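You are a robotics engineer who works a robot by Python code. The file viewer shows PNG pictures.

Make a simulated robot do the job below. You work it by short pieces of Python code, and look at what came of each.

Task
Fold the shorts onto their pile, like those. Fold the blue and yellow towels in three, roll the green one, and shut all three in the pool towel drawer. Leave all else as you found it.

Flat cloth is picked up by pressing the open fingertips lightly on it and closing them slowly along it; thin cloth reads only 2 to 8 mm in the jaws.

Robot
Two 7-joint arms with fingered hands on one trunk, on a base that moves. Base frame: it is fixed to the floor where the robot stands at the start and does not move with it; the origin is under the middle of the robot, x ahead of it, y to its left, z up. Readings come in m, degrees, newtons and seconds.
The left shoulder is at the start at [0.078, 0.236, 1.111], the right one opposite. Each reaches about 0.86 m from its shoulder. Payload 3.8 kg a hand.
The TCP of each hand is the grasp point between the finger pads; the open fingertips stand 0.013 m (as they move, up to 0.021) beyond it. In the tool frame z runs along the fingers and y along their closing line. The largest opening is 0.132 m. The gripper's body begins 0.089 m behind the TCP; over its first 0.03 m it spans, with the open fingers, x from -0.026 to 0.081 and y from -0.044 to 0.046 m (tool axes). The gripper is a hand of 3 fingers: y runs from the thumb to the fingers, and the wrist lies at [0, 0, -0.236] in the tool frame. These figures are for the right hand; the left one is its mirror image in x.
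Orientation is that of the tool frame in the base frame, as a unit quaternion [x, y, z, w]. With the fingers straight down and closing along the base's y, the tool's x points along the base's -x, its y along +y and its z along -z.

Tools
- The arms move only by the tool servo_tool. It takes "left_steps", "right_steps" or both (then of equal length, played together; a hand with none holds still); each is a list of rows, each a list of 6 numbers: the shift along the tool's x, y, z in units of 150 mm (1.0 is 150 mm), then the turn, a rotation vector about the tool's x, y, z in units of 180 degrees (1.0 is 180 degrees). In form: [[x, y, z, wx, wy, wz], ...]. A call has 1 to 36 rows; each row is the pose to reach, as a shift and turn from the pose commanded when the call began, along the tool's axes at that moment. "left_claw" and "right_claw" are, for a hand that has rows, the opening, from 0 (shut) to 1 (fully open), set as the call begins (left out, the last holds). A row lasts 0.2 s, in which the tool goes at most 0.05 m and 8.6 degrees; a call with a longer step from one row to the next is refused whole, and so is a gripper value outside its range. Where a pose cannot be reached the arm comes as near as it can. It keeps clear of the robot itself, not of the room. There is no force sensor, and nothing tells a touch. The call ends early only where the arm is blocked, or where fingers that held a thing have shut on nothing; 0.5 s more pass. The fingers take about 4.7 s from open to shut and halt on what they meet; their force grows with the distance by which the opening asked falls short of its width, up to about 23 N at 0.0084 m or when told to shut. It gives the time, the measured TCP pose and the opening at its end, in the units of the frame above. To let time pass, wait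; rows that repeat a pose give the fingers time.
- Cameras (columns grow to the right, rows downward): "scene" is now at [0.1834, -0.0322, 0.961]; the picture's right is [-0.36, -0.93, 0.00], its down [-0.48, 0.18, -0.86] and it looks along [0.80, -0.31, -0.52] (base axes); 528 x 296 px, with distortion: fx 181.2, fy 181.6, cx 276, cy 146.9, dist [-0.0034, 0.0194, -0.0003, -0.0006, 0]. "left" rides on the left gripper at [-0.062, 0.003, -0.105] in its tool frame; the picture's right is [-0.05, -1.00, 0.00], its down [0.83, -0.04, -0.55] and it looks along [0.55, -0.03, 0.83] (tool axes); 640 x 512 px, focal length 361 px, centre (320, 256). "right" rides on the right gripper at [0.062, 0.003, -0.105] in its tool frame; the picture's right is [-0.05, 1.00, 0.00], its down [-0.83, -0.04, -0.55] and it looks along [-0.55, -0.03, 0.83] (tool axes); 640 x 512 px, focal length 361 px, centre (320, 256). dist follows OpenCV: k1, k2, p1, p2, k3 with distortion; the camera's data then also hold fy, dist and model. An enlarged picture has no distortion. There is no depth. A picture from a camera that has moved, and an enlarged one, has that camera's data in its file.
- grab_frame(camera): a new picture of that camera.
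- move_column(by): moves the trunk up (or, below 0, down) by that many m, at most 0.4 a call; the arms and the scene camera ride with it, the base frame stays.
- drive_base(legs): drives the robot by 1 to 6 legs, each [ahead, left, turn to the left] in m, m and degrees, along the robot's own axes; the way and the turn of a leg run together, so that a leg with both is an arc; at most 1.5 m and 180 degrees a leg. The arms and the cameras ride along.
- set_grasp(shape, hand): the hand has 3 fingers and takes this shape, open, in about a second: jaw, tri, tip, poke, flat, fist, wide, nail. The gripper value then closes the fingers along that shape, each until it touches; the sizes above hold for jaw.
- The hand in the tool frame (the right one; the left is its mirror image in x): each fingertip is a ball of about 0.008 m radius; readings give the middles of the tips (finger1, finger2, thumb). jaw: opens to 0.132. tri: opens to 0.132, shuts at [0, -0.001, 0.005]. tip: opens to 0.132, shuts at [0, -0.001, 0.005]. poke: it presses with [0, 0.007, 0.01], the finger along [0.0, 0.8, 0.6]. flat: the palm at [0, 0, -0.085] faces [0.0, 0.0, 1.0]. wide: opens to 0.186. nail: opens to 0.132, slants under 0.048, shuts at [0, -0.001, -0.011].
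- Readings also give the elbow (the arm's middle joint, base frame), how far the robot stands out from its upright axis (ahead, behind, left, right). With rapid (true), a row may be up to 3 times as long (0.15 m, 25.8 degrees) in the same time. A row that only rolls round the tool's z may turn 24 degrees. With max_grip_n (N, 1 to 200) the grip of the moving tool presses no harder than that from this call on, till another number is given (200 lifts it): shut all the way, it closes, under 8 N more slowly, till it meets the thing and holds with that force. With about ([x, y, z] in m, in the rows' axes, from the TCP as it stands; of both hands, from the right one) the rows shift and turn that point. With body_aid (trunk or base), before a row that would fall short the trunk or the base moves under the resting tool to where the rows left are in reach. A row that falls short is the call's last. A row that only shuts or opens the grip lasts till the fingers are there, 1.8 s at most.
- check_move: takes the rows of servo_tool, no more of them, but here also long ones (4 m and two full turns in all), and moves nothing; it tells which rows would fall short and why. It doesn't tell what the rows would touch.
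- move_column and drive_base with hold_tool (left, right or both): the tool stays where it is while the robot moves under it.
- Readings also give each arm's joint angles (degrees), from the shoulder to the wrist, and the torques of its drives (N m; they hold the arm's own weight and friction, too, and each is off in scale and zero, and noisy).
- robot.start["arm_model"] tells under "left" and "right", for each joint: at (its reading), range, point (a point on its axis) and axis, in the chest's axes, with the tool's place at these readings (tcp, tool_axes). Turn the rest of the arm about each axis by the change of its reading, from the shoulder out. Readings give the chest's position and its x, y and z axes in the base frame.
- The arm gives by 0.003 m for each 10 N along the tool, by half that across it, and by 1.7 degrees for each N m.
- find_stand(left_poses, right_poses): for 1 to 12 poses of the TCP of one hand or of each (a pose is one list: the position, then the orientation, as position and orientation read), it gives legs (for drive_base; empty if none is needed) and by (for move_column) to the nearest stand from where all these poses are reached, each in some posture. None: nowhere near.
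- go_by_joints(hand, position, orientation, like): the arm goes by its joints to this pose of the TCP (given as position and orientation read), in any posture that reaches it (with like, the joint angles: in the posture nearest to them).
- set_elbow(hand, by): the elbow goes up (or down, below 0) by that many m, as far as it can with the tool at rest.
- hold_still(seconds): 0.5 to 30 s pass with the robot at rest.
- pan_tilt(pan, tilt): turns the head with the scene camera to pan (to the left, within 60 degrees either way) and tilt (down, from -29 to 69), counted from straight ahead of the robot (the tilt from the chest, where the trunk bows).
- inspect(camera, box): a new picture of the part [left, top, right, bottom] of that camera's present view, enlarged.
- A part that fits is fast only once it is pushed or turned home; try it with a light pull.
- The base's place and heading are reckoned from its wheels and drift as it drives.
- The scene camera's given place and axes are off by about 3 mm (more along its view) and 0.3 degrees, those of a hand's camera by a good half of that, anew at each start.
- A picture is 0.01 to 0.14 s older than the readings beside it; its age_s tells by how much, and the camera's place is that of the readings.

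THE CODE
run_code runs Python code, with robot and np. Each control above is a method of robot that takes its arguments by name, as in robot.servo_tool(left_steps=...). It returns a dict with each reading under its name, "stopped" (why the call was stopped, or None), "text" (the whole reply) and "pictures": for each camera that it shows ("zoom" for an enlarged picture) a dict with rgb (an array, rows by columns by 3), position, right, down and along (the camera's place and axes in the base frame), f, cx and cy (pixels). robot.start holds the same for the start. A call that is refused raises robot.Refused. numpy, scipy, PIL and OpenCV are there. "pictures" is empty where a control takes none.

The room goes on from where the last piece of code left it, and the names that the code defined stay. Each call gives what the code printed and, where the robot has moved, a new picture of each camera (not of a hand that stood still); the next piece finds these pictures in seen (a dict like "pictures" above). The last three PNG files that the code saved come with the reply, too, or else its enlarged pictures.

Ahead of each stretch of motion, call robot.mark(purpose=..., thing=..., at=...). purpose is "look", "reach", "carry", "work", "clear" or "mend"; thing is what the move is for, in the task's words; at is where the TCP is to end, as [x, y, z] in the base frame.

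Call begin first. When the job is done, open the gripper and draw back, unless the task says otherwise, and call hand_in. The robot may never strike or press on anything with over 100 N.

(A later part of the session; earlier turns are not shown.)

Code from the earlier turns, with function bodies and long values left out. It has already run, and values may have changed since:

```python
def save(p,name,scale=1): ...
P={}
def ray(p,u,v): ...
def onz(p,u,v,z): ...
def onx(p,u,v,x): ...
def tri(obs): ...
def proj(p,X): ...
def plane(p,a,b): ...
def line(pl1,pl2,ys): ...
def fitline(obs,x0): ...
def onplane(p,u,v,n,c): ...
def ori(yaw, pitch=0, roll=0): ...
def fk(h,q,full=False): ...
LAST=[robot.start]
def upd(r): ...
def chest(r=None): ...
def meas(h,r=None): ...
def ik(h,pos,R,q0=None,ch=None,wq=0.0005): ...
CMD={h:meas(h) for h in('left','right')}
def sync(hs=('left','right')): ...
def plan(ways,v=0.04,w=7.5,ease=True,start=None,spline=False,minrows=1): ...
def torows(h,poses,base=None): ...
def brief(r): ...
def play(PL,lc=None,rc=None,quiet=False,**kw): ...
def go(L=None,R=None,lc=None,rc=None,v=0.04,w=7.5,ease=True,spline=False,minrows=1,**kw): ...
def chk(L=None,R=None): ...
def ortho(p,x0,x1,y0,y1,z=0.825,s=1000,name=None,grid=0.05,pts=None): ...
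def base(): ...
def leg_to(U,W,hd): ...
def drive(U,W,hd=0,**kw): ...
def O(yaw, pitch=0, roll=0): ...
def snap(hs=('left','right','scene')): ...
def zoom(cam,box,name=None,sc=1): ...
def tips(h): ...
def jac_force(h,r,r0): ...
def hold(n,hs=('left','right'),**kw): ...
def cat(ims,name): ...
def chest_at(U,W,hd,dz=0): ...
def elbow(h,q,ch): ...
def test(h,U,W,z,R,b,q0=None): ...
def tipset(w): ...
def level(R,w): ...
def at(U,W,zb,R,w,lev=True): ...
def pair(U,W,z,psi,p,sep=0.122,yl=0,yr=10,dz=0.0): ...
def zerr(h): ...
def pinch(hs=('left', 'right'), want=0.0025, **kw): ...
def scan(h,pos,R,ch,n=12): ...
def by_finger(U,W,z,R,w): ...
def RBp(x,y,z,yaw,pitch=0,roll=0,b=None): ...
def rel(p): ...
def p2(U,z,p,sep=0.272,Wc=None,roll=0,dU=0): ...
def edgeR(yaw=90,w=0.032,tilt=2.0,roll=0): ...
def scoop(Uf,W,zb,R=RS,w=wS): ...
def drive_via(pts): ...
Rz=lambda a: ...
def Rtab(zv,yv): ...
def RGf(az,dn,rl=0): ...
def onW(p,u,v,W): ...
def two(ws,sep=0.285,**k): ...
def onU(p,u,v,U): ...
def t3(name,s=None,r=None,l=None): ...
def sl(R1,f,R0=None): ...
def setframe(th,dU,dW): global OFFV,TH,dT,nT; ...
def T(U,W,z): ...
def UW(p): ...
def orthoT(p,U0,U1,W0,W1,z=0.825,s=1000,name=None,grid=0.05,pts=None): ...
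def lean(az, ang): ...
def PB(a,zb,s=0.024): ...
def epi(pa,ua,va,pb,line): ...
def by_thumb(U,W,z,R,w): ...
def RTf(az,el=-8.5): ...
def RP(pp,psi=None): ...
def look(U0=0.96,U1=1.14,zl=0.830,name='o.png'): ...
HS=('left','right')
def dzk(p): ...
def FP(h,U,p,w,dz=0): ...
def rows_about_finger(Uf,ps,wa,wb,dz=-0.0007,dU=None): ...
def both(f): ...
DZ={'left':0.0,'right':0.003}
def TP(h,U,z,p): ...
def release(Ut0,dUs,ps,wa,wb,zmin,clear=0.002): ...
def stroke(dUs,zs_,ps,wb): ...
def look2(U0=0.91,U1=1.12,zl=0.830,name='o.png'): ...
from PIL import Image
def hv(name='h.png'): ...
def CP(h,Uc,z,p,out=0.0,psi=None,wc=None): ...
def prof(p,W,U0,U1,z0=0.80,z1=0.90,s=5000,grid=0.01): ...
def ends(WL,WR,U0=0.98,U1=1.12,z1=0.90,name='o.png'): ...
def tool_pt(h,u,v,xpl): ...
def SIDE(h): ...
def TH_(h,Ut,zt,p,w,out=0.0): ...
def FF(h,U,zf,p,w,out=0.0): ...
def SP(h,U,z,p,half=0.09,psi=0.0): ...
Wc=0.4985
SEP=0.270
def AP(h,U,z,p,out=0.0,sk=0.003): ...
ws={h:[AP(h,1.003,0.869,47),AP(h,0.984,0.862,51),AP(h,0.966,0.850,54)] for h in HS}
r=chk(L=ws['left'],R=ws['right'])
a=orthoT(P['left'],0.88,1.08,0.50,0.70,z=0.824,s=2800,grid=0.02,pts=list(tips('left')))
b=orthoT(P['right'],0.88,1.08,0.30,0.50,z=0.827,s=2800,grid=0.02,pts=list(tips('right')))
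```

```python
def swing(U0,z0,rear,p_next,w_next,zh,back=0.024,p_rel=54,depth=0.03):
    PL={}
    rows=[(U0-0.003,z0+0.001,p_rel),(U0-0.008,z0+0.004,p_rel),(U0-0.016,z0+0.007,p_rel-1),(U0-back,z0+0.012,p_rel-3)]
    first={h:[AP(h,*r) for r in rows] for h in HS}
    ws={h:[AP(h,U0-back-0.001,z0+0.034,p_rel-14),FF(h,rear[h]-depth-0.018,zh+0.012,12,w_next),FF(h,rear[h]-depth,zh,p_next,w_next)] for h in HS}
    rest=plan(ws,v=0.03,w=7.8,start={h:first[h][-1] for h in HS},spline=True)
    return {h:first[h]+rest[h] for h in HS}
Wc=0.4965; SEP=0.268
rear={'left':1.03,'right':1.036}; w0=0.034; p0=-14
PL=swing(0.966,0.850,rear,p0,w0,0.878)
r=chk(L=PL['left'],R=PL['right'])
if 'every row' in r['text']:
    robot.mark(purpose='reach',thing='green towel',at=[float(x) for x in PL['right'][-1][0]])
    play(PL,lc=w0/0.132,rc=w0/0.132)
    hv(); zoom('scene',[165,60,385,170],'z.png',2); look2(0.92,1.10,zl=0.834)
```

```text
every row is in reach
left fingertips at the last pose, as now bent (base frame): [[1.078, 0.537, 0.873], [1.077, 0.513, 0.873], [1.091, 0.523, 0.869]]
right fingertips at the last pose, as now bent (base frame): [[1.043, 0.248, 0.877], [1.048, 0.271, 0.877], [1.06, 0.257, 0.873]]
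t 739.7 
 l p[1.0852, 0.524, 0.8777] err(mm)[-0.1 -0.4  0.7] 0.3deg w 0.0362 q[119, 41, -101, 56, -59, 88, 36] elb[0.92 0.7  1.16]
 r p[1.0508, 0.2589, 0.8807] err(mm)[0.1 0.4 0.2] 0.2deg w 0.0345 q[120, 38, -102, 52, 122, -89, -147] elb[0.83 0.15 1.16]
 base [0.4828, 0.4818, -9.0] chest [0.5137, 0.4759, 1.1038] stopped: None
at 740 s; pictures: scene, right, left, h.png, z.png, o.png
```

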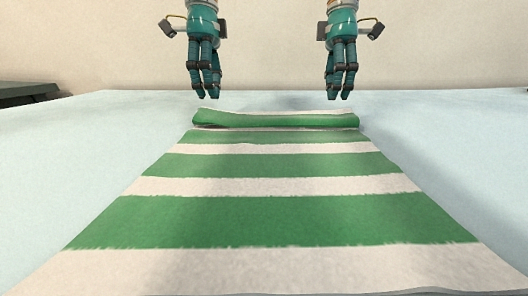

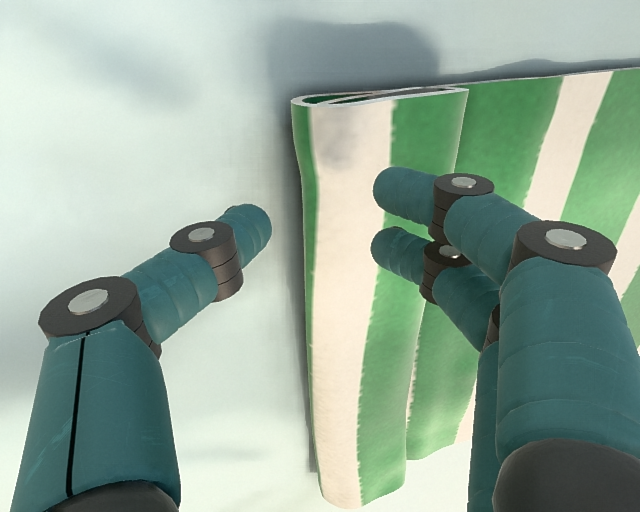

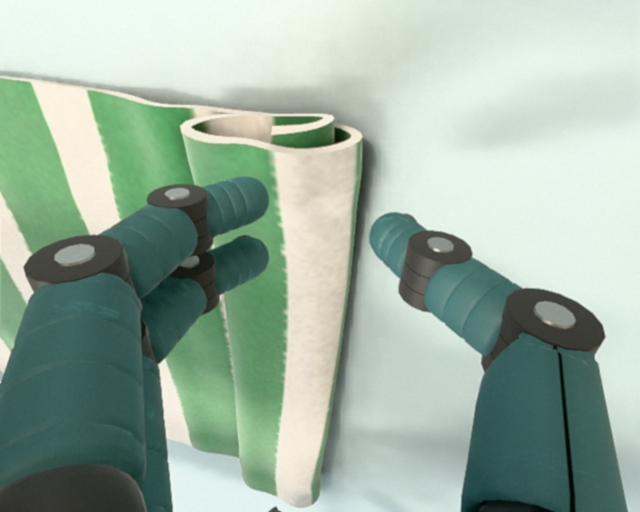

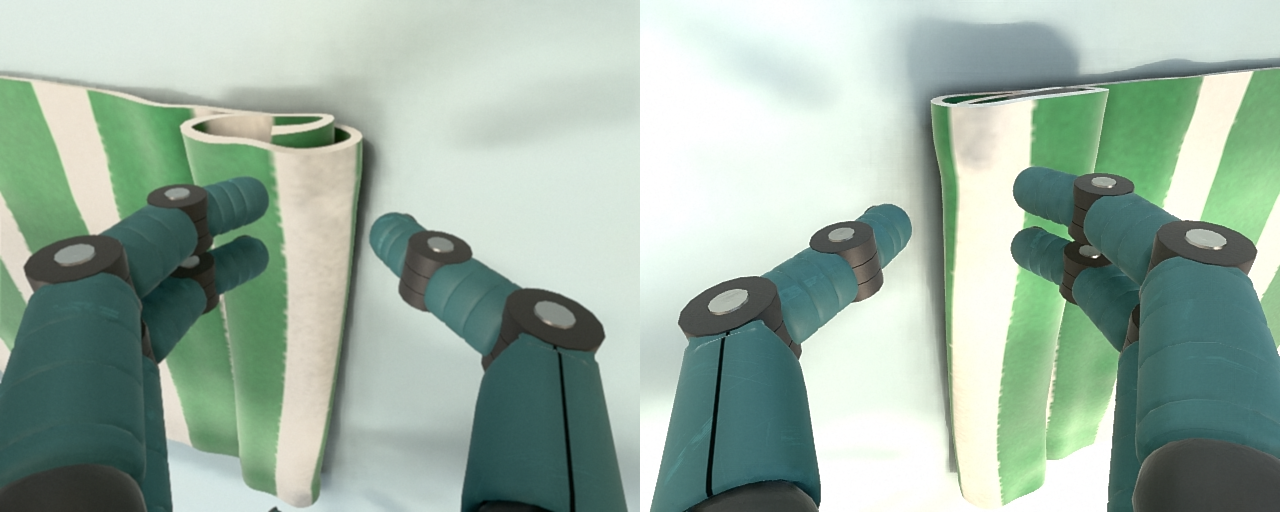

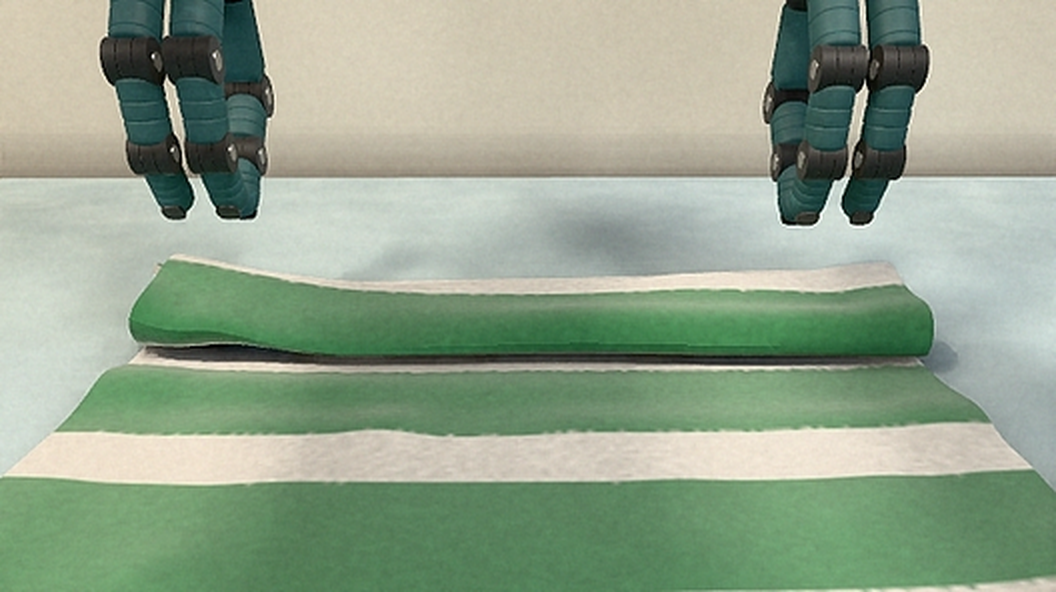

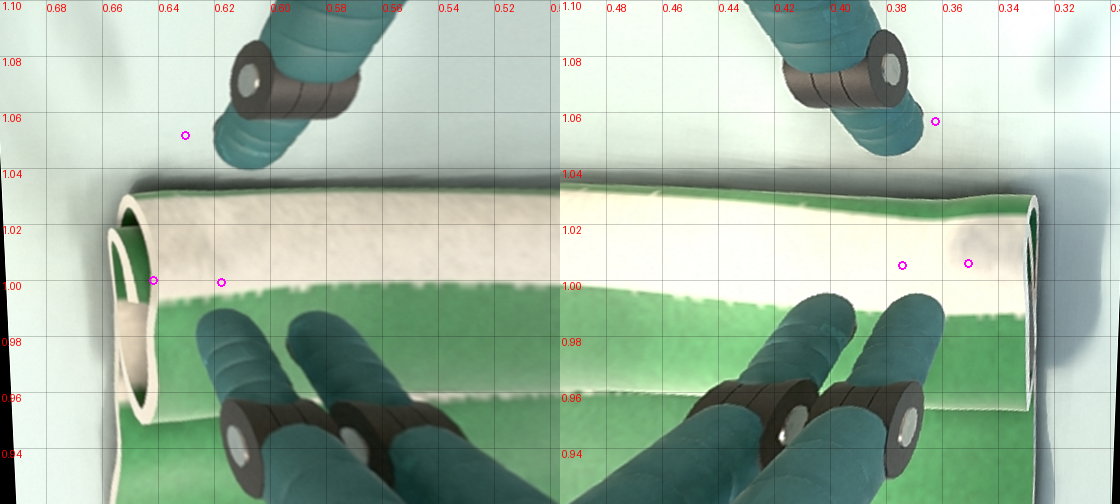

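```python
Wc=0.4915; SEP=0.268
rear={'left':1.031,'right':1.029}; Uf={h:rear[h]-0.031 for h in HS}; w0=0.035; p0=-12; zf=0.838
def nosepinch(Uf,zf,p0,w0,ps,rise=0.003):
    go(L=FF('left',Uf['left'],zf,p0,w0),R=FF('right',Uf['right'],zf,p0,w0),v=0.016,quiet=True)
    print({h:(round(zerr(h)*1000,1),LAST[0][h+'_grip_width']) for h in HS})
    n=len(ps); f=np.clip((np.arange(n)-(n-5))/4,0,1)
    PL={h:[FF(h,Uf[h]+0.004*f[i],zf-0.001+(rise+0.001)*f[i]**2,p_,max(0.005,w0-0.0056*(i+0.5))) for i,p_ in enumerate(ps)] for h in HS}
    robot.mark(purpose='work',thing='green towel',at=[float(x) for x in PL['right'][-1][0]])
    play(PL,lc=0,rc=0)
    zoom('scene',[165,60,385,170],'z.png',2)
    a=zoom('left',[130,70,450,400]); b=zoom('right',[190,50,510,380])
    Image.fromarray(np.hstack([a['rgb'],b['rgb']])).save('h.png')
    for h in HS: print(h,UW(meas(h)[0]),tips(h).round(4))
robot.mark(purpose='reach',thing='green towel',at=[float(x) for x in FF('right',Uf['right'],zf,p0,w0)[0]])
nosepinch(Uf,zf,p0,w0,[-12,-12,-12,-8,0,8,16,23])
```

```text
{'left': (np.float64(1.1), 0.0365), 'right': (np.float64(1.5), 0.0345)}
t 743.0 
 l p[1.0712, 0.5212, 0.85] err(mm)[ 0.4 -0.3  0.1] 0.4deg w 0.0000 q[128, 56, -114, 106, -103, 53, 84] elb[0.89 0.78 1.22]
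 r p[1.0284, 0.2575, 0.8533] err(mm)[ 0.1  0.6 -0.1] 0.3deg w 0.0000 q[129, 56, -115, 106, 78, -52, -97] elb[0.78 0.07 1.22]
 base [0.4829, 0.4818, -9.0] chest [0.5136, 0.4758, 1.1047] stopped: None
left [1.012  0.6252 0.85  ] [[1.0113 0.6373 0.8444]
 [1.0125 0.6131 0.844 ]
 [1.017  0.6248 0.8463]]
right [1.0096 0.3581 0.8533] [[1.0081 0.345  0.8463]
 [1.0075 0.3698 0.8461]
 [1.0273 0.3587 0.8555]]
at 743 s; pictures: scene, right, left, z.png, h.png
```

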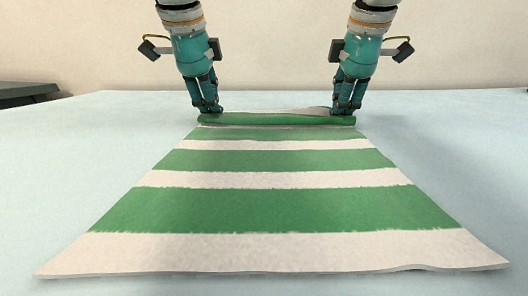

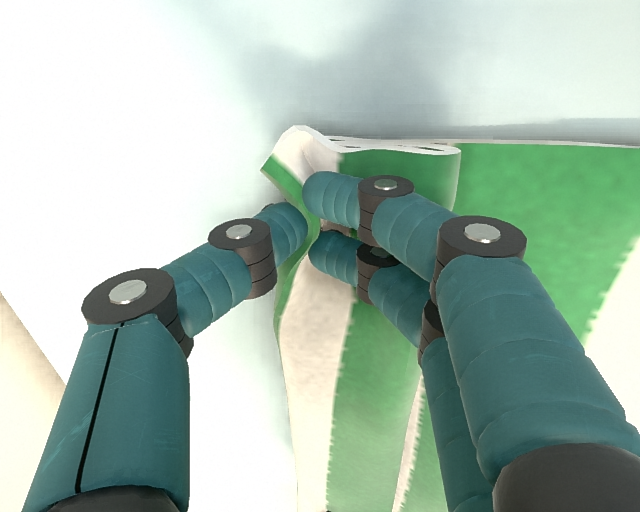

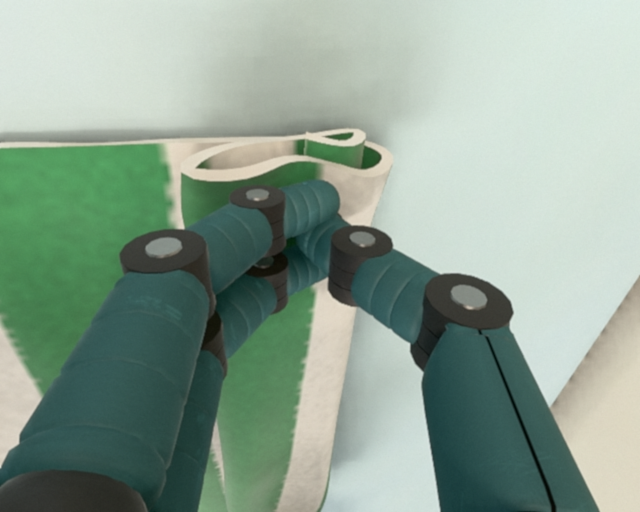

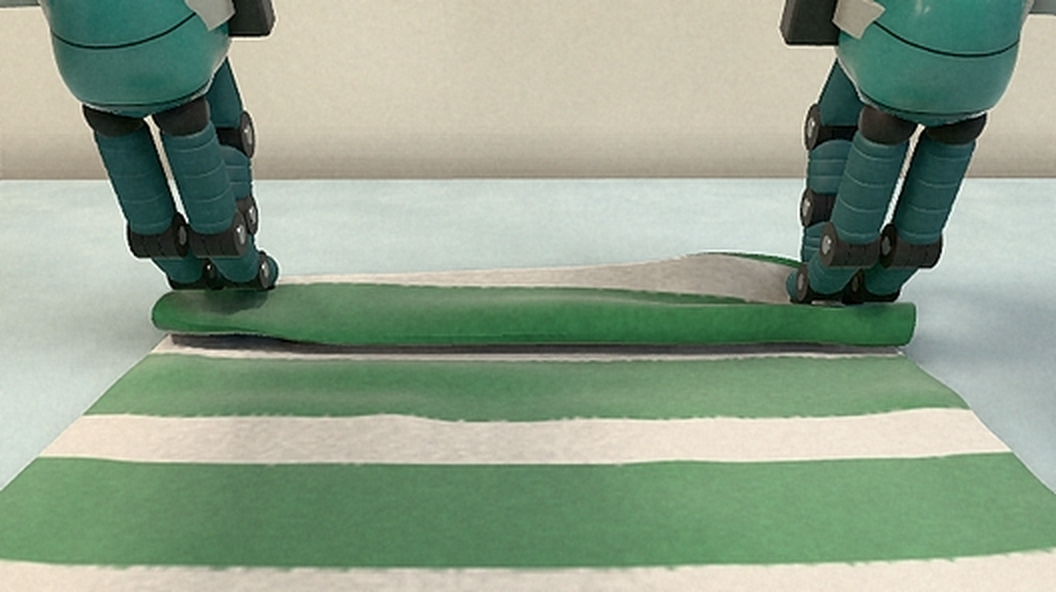

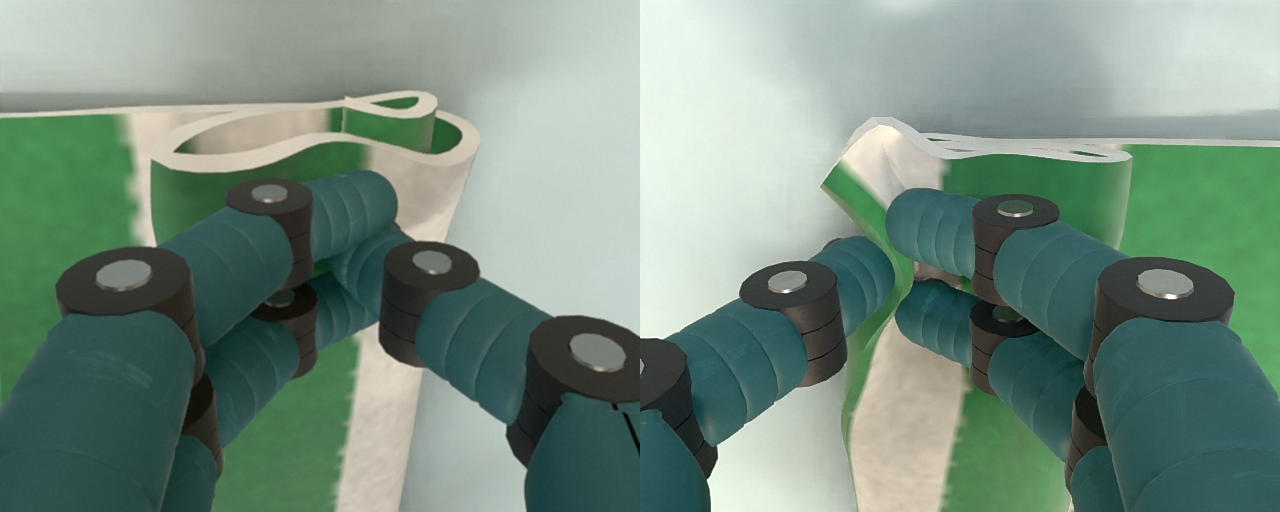

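```python
robot.mark(purpose='mend',thing='green towel',at=[float(x) for x in FF('left',1.0,0.838,-12,0.04)[0]])
w0=0.040
go(L=[FF('left',1.004,0.856,14,0.01),FF('left',1.001,0.868,-2,0.028),FF('left',1.0,0.866,-12,w0)],lc=w0/0.132,spline=True,minrows=8,v=0.014)
hv(); look2(0.92,1.10,zl=0.834)
print(tips('left').round(4))
```

```text
t 745.4 
 l p[1.0876, 0.5182, 0.8652] err(mm)[ 0.1 -0.8 -0.1] 0.4deg w 0.0400 q[119, 40, -102, 57, -59, 85, 36] elb[0.92 0.7  1.16]
 r p[1.0286, 0.2574, 0.8538] err(mm)[0.3 0.5 0.4] 0.4deg w 0.0000 q[129, 56, -115, 106, 78, -52, -97] elb[0.78 0.07 1.22]
 base [0.4829, 0.4818, -9.0] chest [0.5138, 0.4757, 1.1048] stopped: None
[[1.     0.6365 0.866 ]
 [1.0005 0.6125 0.8663]
 [1.0566 0.6254 0.8549]]
at 746 s; pictures: scene, left, h.png, o.png
```

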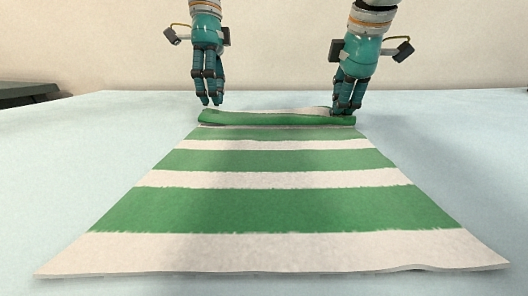

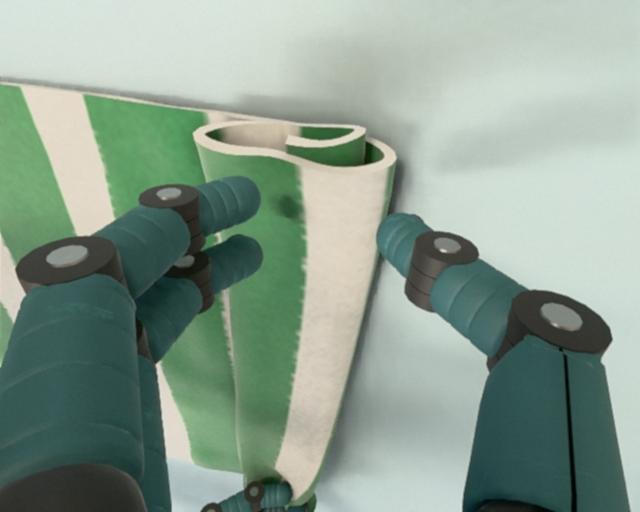

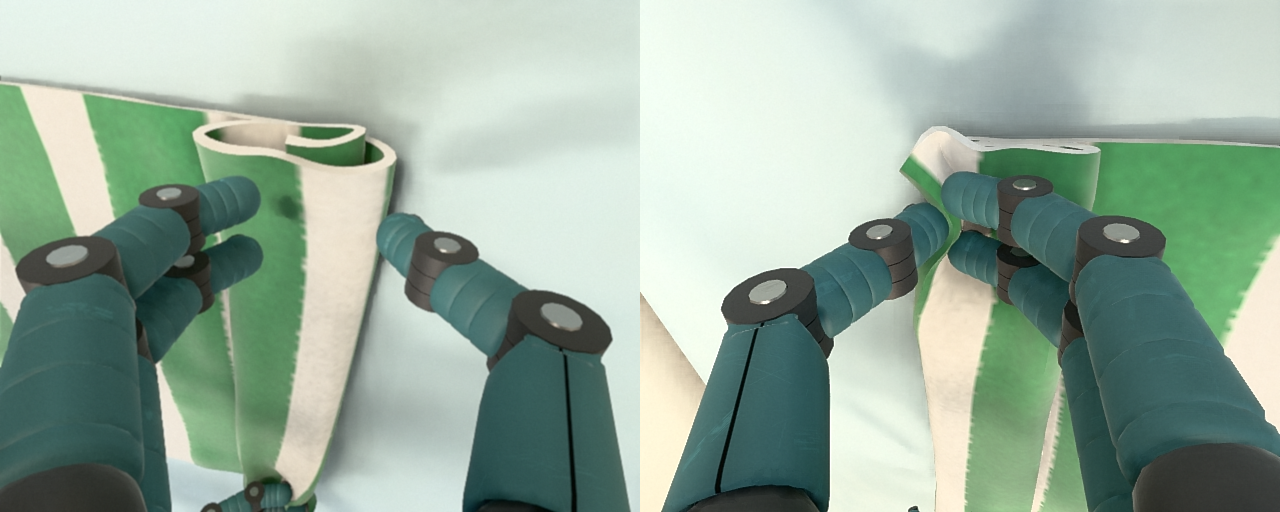

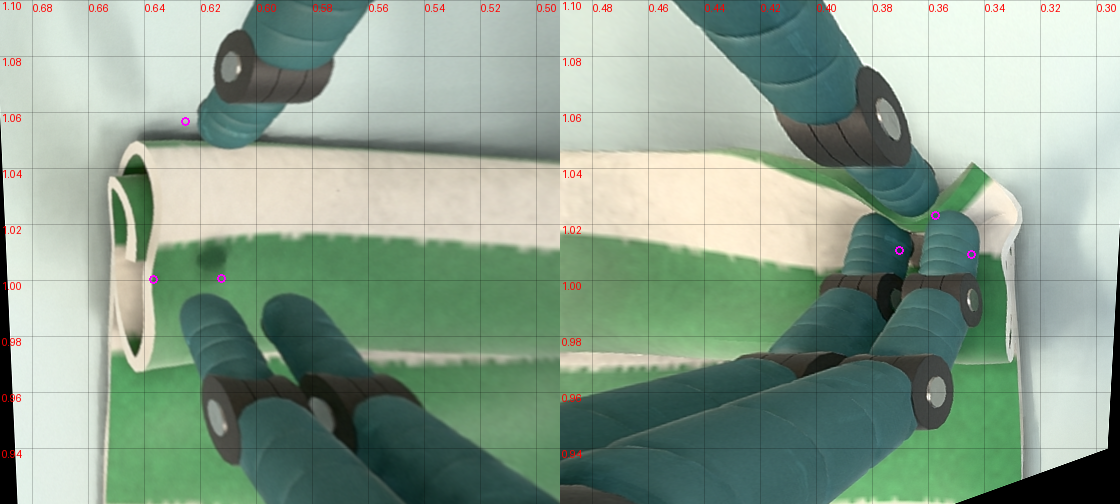

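```python
def pinchrows(h,Uf,zf,w0,zt0=0.8258,wlow=0.020,wend=0.006,pend=22,dU=-0.004):
    rows=[]; n=int(np.ceil((w0-wend)/0.0056+0.5))+1
    ws_=[max(wend,w0-0.0056*(i+0.6)) for i in range(n)]
    k=sum(w>=wlow for w in ws_)
    plow=None
    for i,w in enumerate(ws_):
        if i<k: p_=plow=np.degrees(np.arcsin((zt0-zf)/(w+0.017)))+1.2; f=0
        else:
            f=(i-k+1)/(n-k); p_=plow+(pend-plow)*f
        rows.append((p_,w,f))
    out=[]; pp=None
    for p_,w,f in rows:
        if pp is not None and p_-pp>8.4: p_=pp+8.4
        pp=p_
        out.append(FF(h,Uf+dU*min(1,len(out)/(n-2)),zf+0.004*f*f,p_,w))
    return out,pp
UfL=1.013; zf=0.8368; w0=0.040
pst=np.degrees(np.arcsin((0.8258-zf)/(w0+0.017)))+1.2
rows,pe=pinchrows('left',UfL,zf,w0); print(pst,pe,len(rows))
go(L=[FF('left',UfL,0.858,pst,w0),FF('left',UfL,zf,pst,w0)],v=0.016,spline=True,quiet=True)
print(round(zerr('left')*1000,1),tips('left').round(4))
robot.mark(purpose='work',thing='green towel',at=[float(x) for x in rows[-1][0]])
play({'left':rows},lc=0)
def gv():
    zoom('scene',[165,60,385,170],'z.png',2)
    a=zoom('left',[130,70,450,400]); b=zoom('right',[190,50,510,380])
    Image.fromarray(np.hstack([a['rgb'],b['rgb']])).save('h.png')
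    for h in HS: print(h,UW(meas(h)[0]),tips(h).round(4))
gv()
```

```text
-9.926888336187652 22.000000000000004 8
0.9 [[1.0134 0.6368 0.8377]
 [1.0139 0.6128 0.8379]
 [1.0705 0.6255 0.8288]]
t 748.9 
 l p[1.0764, 0.5204, 0.8504] err(mm)[ 0.  -0.3  0.7] 0.2deg w 0.0000 q[129, 55, -116, 104, -99, 51, 81] elb[0.89 0.77 1.22]
 r p[1.0284, 0.2573, 0.8539] err(mm)[0.1 0.4 0.5] 0.3deg w 0.0000 q[129, 56, -115, 106, 78, -52, -98] elb[0.78 0.07 1.22]
 base [0.4829, 0.4818, -9.0] chest [0.5138, 0.4757, 1.1041] stopped: None
left [1.0173 0.6252 0.8504] [[1.0117 0.6368 0.8425]
 [1.0129 0.613  0.842 ]
 [1.0304 0.6248 0.8494]]
right [1.0096 0.3579 0.8539] [[1.0091 0.3446 0.8492]
 [1.0102 0.3702 0.8487]
 [1.0229 0.3574 0.8562]]
at 750 s; pictures: scene, left, z.png, h.png
```

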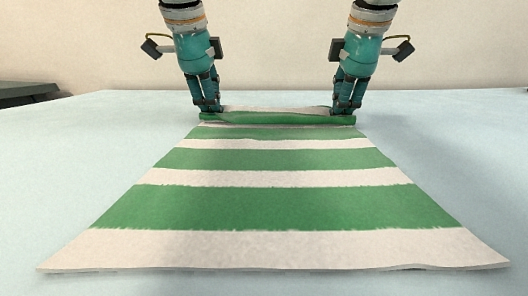

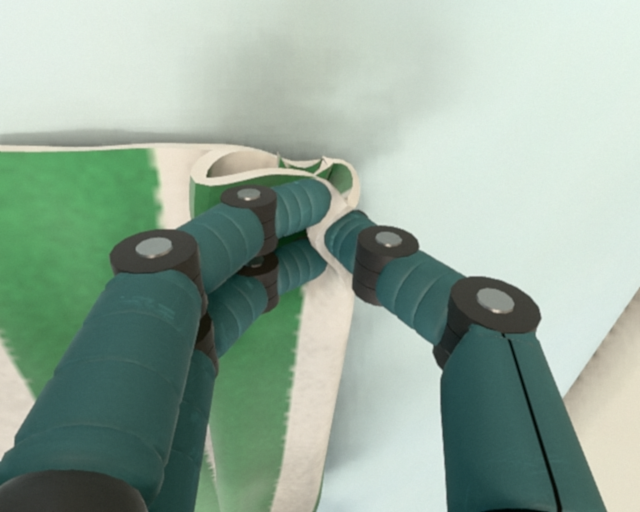

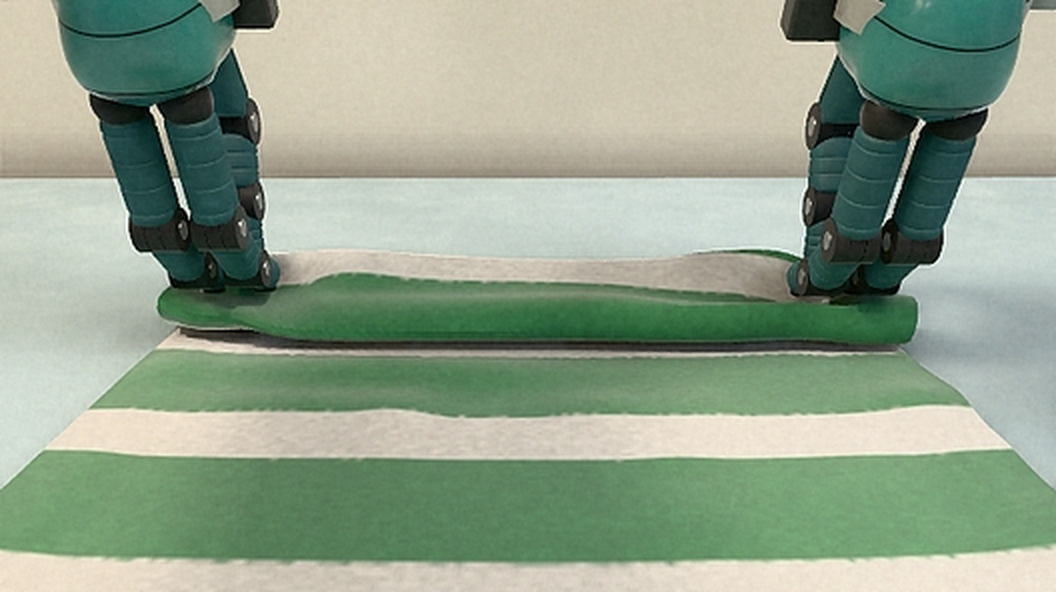

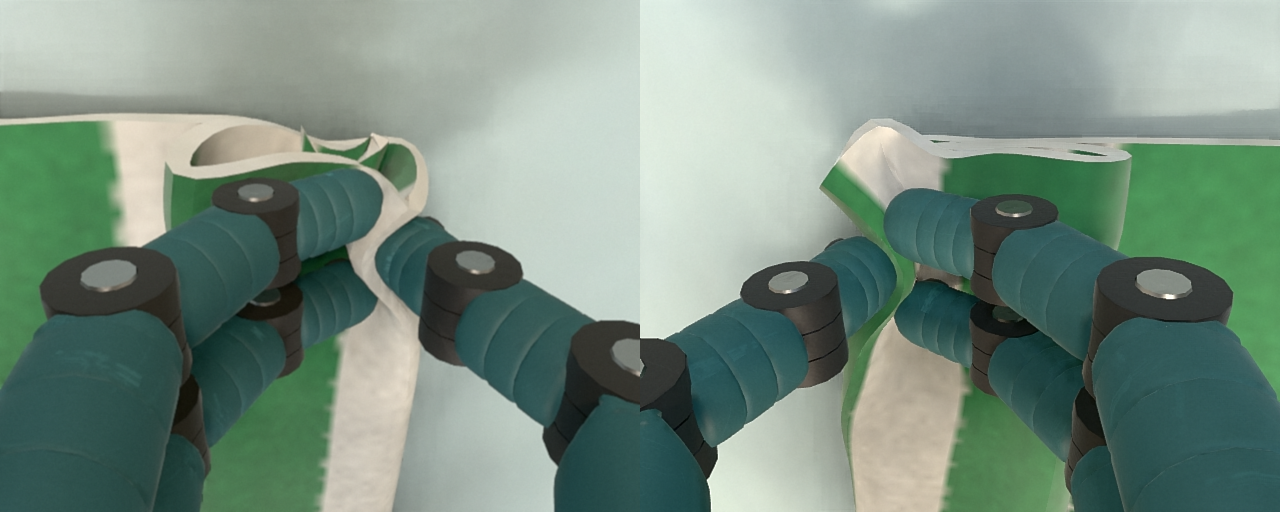

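```python
ws={h:[AP(h,*a,sk=s) for a,s in [((1.005,0.868,30),-0.003),((0.98,0.880,37),-0.002),((0.953,0.875,44),0),((0.928,0.864,48),0),((0.908,0.852,51),0)]] for h in HS}
r=chk(L=ws['left'],R=ws['right'])
if 'every row' in r['text']:
    robot.mark(purpose='work',thing='green towel',at=[float(x) for x in ws['right'][-1][0]])
    go(L=ws['left'],R=ws['right'],v=0.015,w=5,spline=True)
    hv('h0.png'); gv()
```

```text
every row is in reach
left fingertips at the last pose, as now bent (base frame): [[0.972, 0.549, 0.846], [0.968, 0.525, 0.846], [0.979, 0.535, 0.857]]
right fingertips at the last pose, as now bent (base frame): [[0.928, 0.26, 0.851], [0.933, 0.284, 0.85], [0.939, 0.271, 0.863]]
t 752.2 
 l p[0.9691, 0.5371, 0.8527] err(mm)[ 0.7 -0.1  0.7] 0.3deg w 0.0000 q[123, 52, -121, 141, -156, 85, 135] elb[0.9  0.77 1.19]
 r p[0.9286, 0.2725, 0.8554] err(mm)[0.7 0.2 0.4] 0.3deg w 0.0003 q[122, 55, -120, 142, 23, -84, -48] elb[0.79 0.06 1.18]
 base [0.4829, 0.4818, -9.0] chest [0.5138, 0.4759, 1.105] stopped: None
left [0.9087 0.6255 0.8527] [[0.9098 0.6378 0.8458]
 [0.9109 0.614  0.8461]
 [0.9187 0.6252 0.8567]]
right [0.9087 0.3578 0.8554] [[0.9113 0.3455 0.852 ]
 [0.9116 0.3701 0.8511]
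 [0.9194 0.3572 0.8636]]
at 752 s; pictures: scene, right, left, h0.png, z.png, h.png
```

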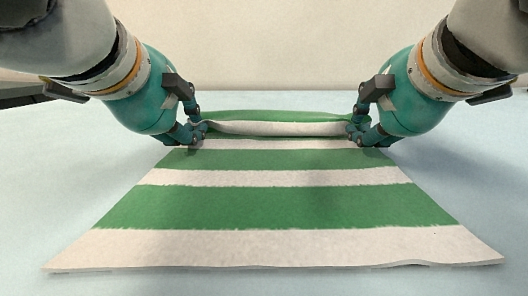

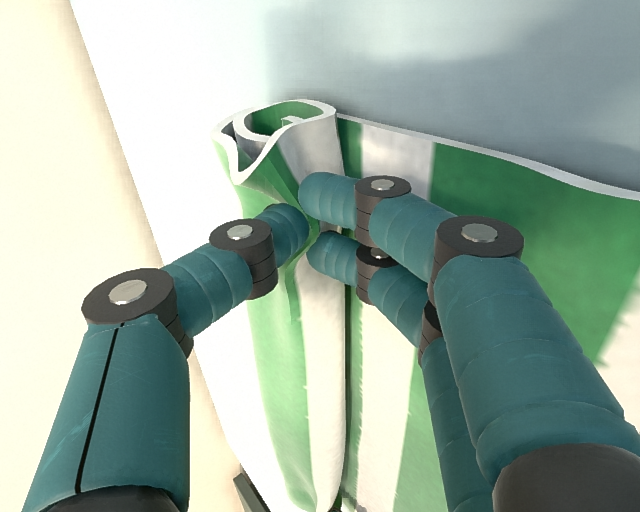

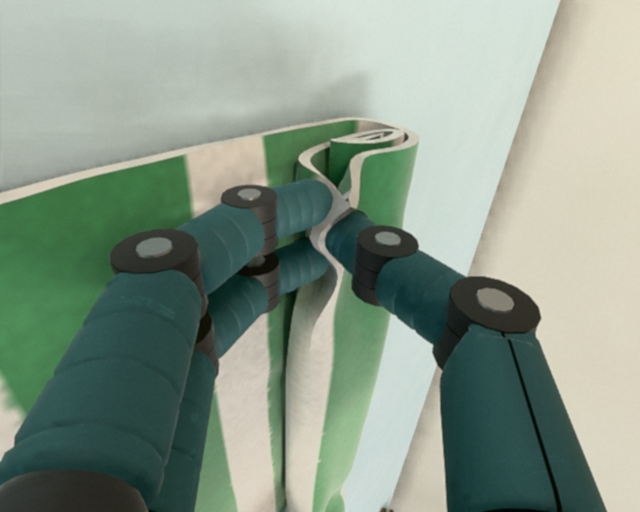

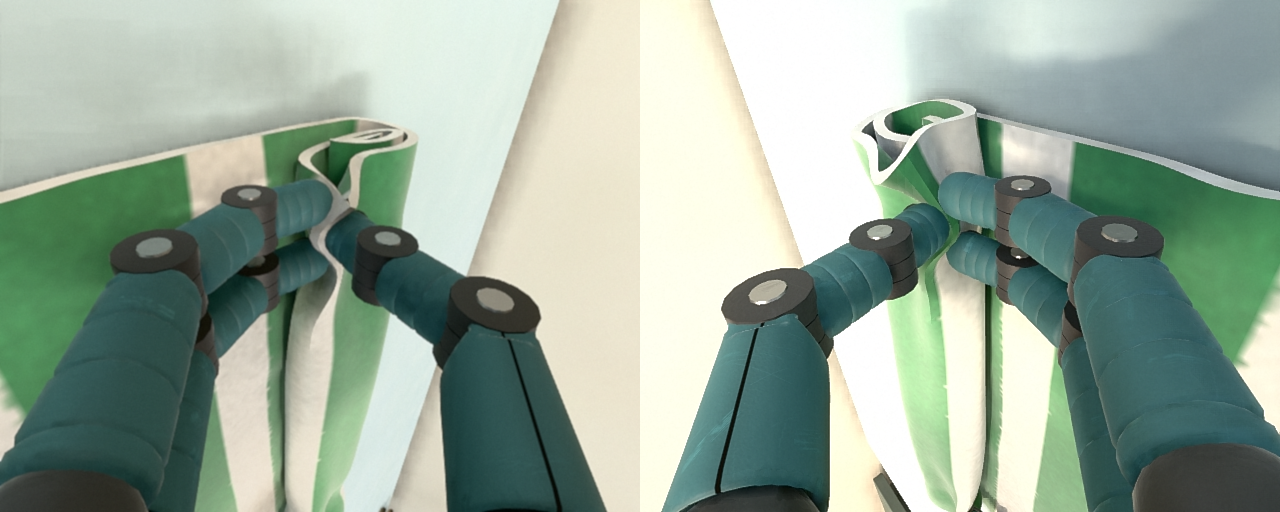

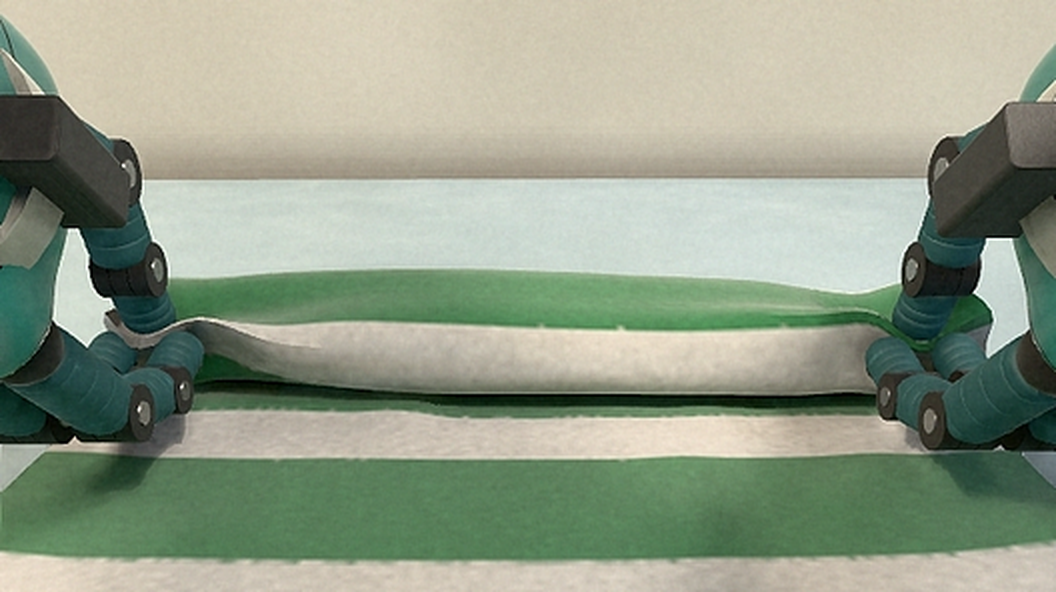

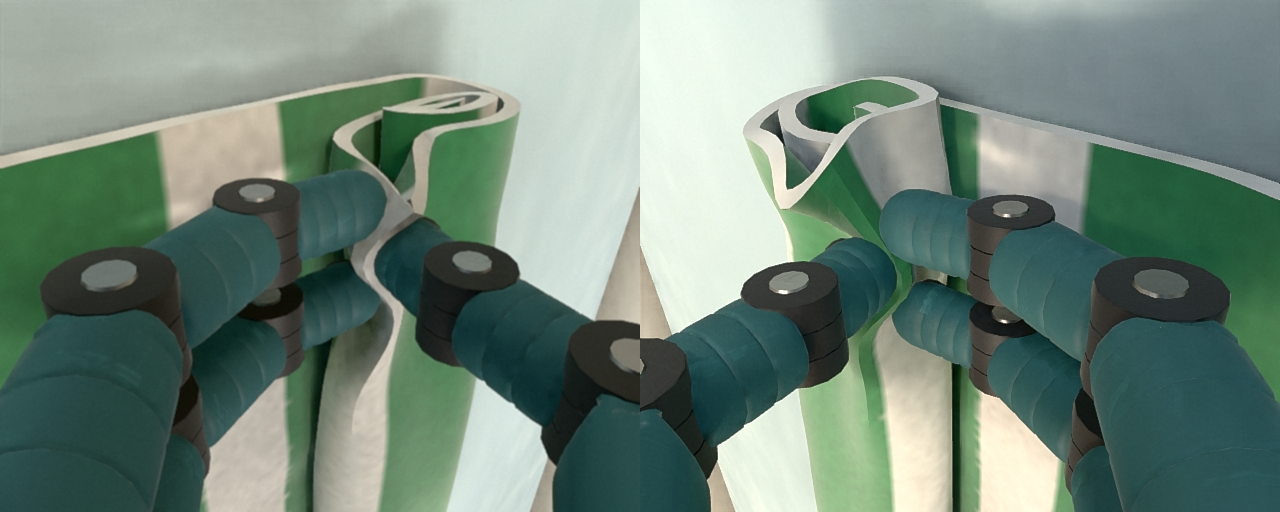

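```python
def swing(U0,z0,p_rel,rear,p_next,w_next,zh,depth=0.036,back=0.022):
    rows=[(U0-0.002,z0+0.001,p_rel-1),(U0-0.007,z0+0.003,p_rel-3),(U0-0.014,z0+0.006,p_rel-7),(U0-back,z0+0.011,p_rel-12)]
    first={h:[AP(h,*r,sk=0) for r in rows] for h in HS}
    ws={h:[AP(h,U0-back,z0+0.036,p_rel-26,sk=0),FF(h,rear[h]-depth-0.02,zh+0.008,4,w_next),FF(h,rear[h]-depth,zh,p_next,w_next)] for h in HS}
    rest=plan(ws,v=0.03,w=7.8,start={h:first[h][-1] for h in HS},spline=True)
    return {h:first[h]+rest[h] for h in HS}
rear={'left':0.98,'right':0.98}; w0=0.042; p0=-16
PL=swing(0.908,0.852,51,rear,p0,w0,0.885)
r=chk(L=PL['left'],R=PL['right'])
if 'every row' in r['text']:
    robot.mark(purpose='reach',thing='green towel',at=[float(x) for x in PL['right'][-1][0]])
    play(PL,lc=w0/0.132,rc=w0/0.132)
    keep=dict(CMD)
    r=upd(robot.drive_base(legs=[[-0.06,0,0]],hold_tool='both')); sync(); brief(r); print(UW(base()[:2]))
    hv(); zoom('scene',[165,60,385,170],'z.png',2); look2(0.87,1.05,zl=0.838)
```

```text
every row is in reach
left fingertips at the last pose, as now bent (base frame): [[1.03, 0.54, 0.878], [1.026, 0.516, 0.878], [1.042, 0.526, 0.874]]
right fingertips at the last pose, as now bent (base frame): [[0.989, 0.251, 0.882], [0.991, 0.275, 0.881], [1.004, 0.261, 0.878]]
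t 755.5 
 l p[1.0339, 0.5268, 0.8816] err(mm)[ 0.9 -0.5 -0.4] 0.3deg w 0.0435 q[124, 47, -106, 72, -54, 83, 43] elb[0.91 0.73 1.19]
 r p[0.9933, 0.2631, 0.8858] err(mm)[0.9 0.7 0.3] 0.2deg w 0.0423 q[124, 47, -107, 72, 126, -83, -138] elb[0.81 0.11 1.2 ]
 base [0.4829, 0.4818, -9.0] chest [0.5139, 0.4759, 1.1047] stopped: None
t 757.6 
 l p[1.0346, 0.5268, 0.8818] err(mm)[0. 0. 0.] 0.0deg w 0.0435 q[120, 36, -105, 46, -54, 91, 30] elb[0.86 0.69 1.16]
 r p[0.9942, 0.2625, 0.8855] err(mm)[0. 0. 0.] 0.0deg w 0.0423 q[120, 36, -106, 46, 127, -92, -151] elb[0.78 0.17 1.16]
 base [0.4239, 0.4873, -8.9] chest [0.4556, 0.4853, 1.1049] stopped: None
[0.3773 0.4938]
at 758 s; pictures: scene, right, left, h.png, z.png, o.png
```

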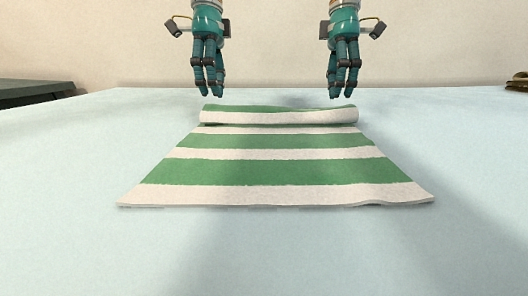

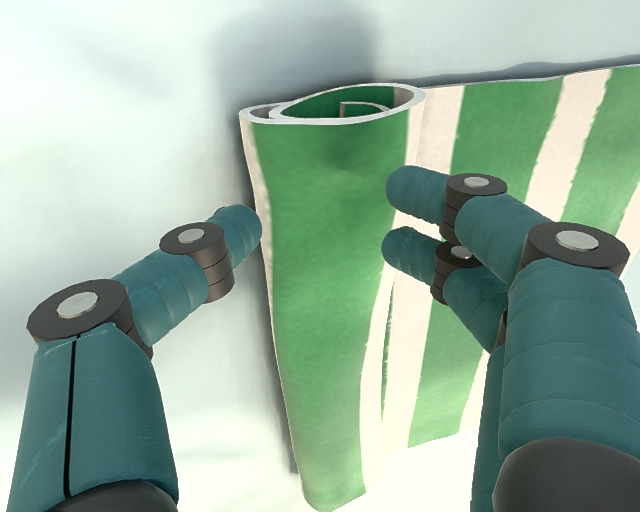

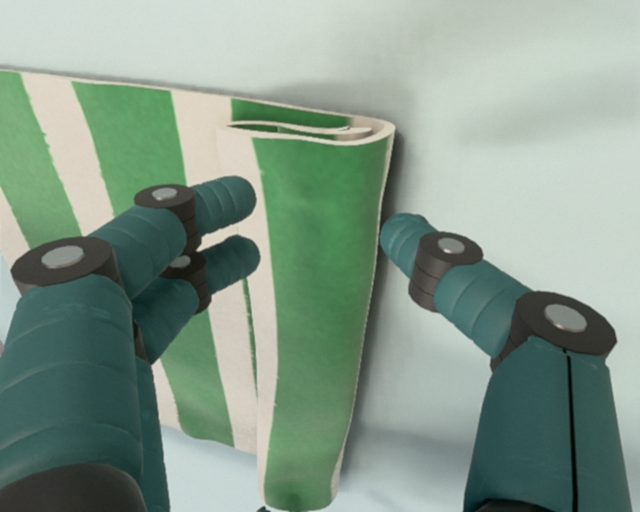

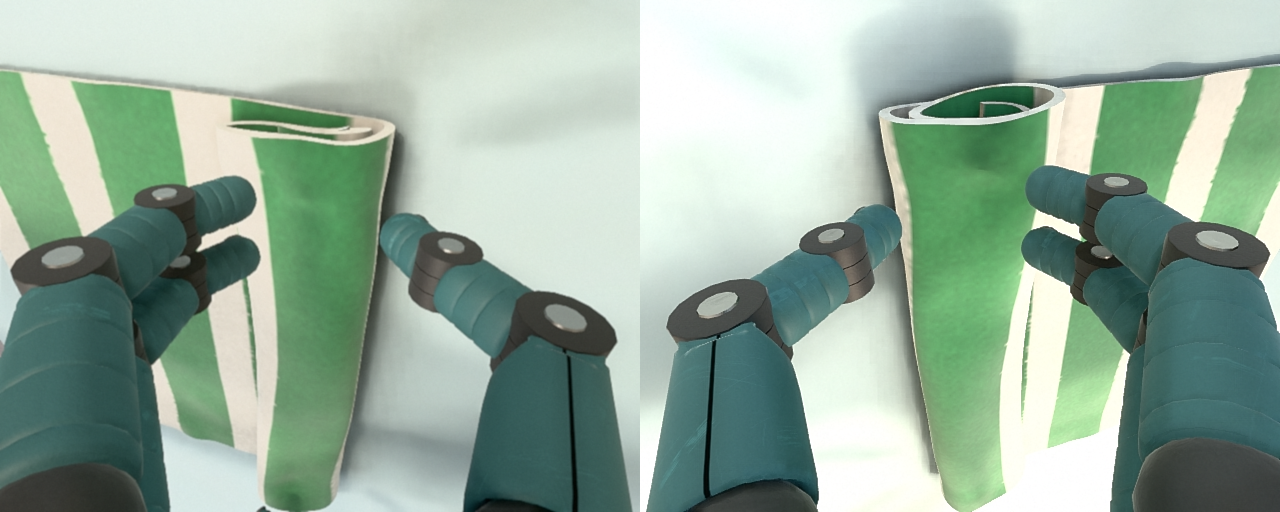

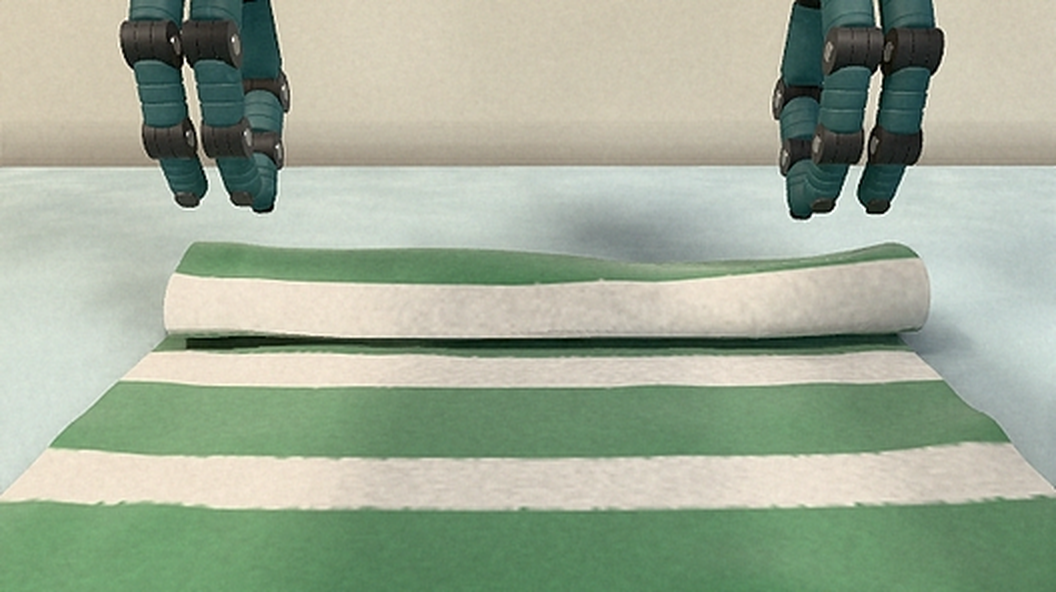

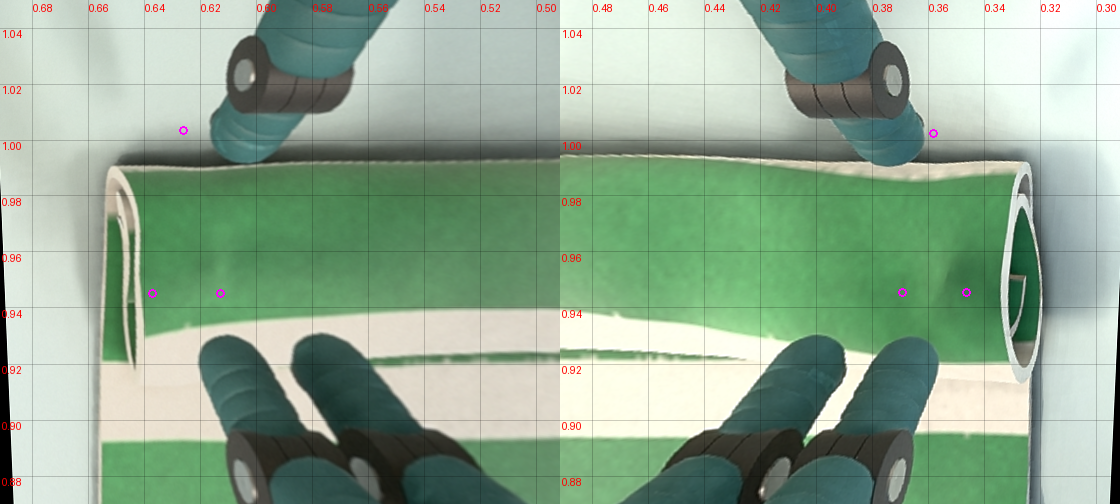

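```python
Wc=0.4885; SEP=0.268
for p_ in(-18,-22,-26):
    print(p_,[ik(h,*FF(h,0.954,0.845,p_,0.03)) for h in HS])
r=chk(L=[FF('left',0.955,0.845,-17,0.043),FF('left',0.954,0.845,-22,0.03),FF('left',0.953,0.845,-25,0.022)],R=[FF('right',0.955,0.845,-17,0.043),FF('right',0.954,0.845,-22,0.03),FF('right',0.953,0.845,-25,0.022)])
print(onz(P['scene'],120,204,0.823),onz(P['scene'],432,199,0.823))
```

```text
-18 [(array([ 115.,   31., -105.,   38.,  -54.,   92.,   27.]), 0.0), (array([ 116.,   32., -106.,   38.,  126.,  -92., -155.]), 0.0)]
-22 [(array([ 113.,   22., -105.,   19.,  -54.,  101.,   19.]), 0.0), (array([ 113.,   24., -106.,   21.,  127., -101., -162.]), 0.0)]
-26 [(array([110.,  18., -97.,  11., -62., 106.,  16.]), 0.0091), (array([ 110.,   19.,  -96.,   11.,  117., -106., -166.]), 0.0087)]
every row is in reach
left fingertips at the last pose, as now bent (base frame): [[1.006, 0.541, 0.849], [1.002, 0.517, 0.849], [1.057, 0.521, 0.825]]
right fingertips at the last pose, as now bent (base frame): [[0.962, 0.252, 0.853], [0.965, 0.276, 0.853], [1.017, 0.256, 0.829]]
[0.7767 0.5997 0.823 ] [0.7321 0.2709 0.823 ]
at 758 s; pictures: scene
```

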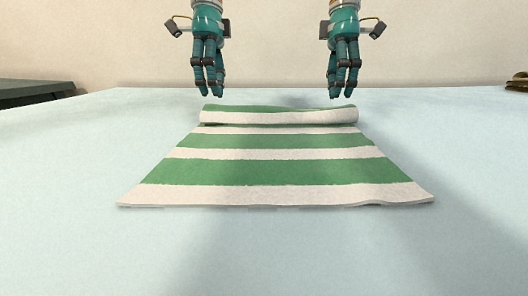

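```python
def pinchrows(h,Uf,zf,w0,zt0=0.8262,wlow=0.021,wend=0.007,pend=20,dU=-0.005,pmin=-21,rise=0.003):
    ws_=[]; i=0
    while not ws_ or ws_[-1]>wend: ws_.append(max(wend,w0-0.0056*(i+0.6))); i+=1
    out=[]; pp=None; i=0
    while pp is None or pp<pend or i<len(ws_):
        w=ws_[min(i,len(ws_)-1)]
        if w>=wlow: pp=max(pmin,np.degrees(np.arcsin((zt0-zf)/(w+0.017)))+1.2); plow=pp
        else: pp=min(pend,pp+8.3)
        f=(pp-plow)/(pend-plow)
        out.append(FF(h,Uf+dU*min(1,(i+1)/len(ws_)),zf+rise*f*f,pp,w)); i+=1
    return out
def pinch2(Uf,zf,w0,**k):
    pst=max(k.get('pmin',-21),np.degrees(np.arcsin((k.get('zt0',0.8262)-zf)/(w0+0.017)))+1.2)
    robot.mark(purpose='reach',thing='green towel',at=[float(x) for x in FF('right',Uf['right'],zf,pst,w0)[0]])
    ws={h:[FF(h,Uf[h],zf+0.024,pst,w0),FF(h,Uf[h],zf,pst,w0)] for h in HS}
    go(L=ws['left'],R=ws['right'],v=0.016,spline=True,quiet=True)
    print('pst %.1f'%pst,{h:(round(zerr(h)*1000,1),tips(h)[:,2].round(4)) for h in HS})
    PL={h:pinchrows(h,Uf[h],zf,w0,**k) for h in HS}
    robot.mark(purpose='work',thing='green towel',at=[float(x) for x in PL['right'][-1][0]])
    play(PL,lc=0,rc=0); gv()
print(UW(np.array([0.7767,0.5997,0.823])),UW(np.array([0.7321,0.2709,0.823])))
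pinch2({'left':0.955,'right':0.956},0.844,0.043)
```

```text
[0.7091 0.6583 0.823 ] [0.7147 0.3265 0.823 ]
pst -16.1 {'left': (np.float64(0.1), array([0.8436, 0.8437, 0.8286])), 'right': (np.float64(0.7), array([0.8482, 0.8484, 0.8332]))}
t 761.5 
 l p[1.0183, 0.527, 0.8552] err(mm)[-0.1  0.5 -0.6] 0.2deg w 0.0038 q[131, 53, -118, 102, -94, 50, 78] elb[0.83 0.77 1.23]
 r p[0.9782, 0.2617, 0.859] err(mm)[-0.6  0.3 -0.3] 0.2deg w 0.0000 q[132, 54, -119, 102, 87, -49, -104] elb[0.72 0.09 1.24]
 base [0.4238, 0.4873, -8.9] chest [0.455, 0.4854, 1.1062] stopped: None
left [0.9589 0.623  0.8552] [[0.9522 0.6352 0.8455]
 [0.9527 0.6117 0.8464]
 [0.9774 0.6229 0.8557]]
right [0.9594 0.3547 0.859 ] [[0.9566 0.3432 0.8517]
 [0.9559 0.367  0.8509]
 [0.9783 0.3552 0.8601]]
at 762 s; pictures: scene, right, left, z.png, h.png
```

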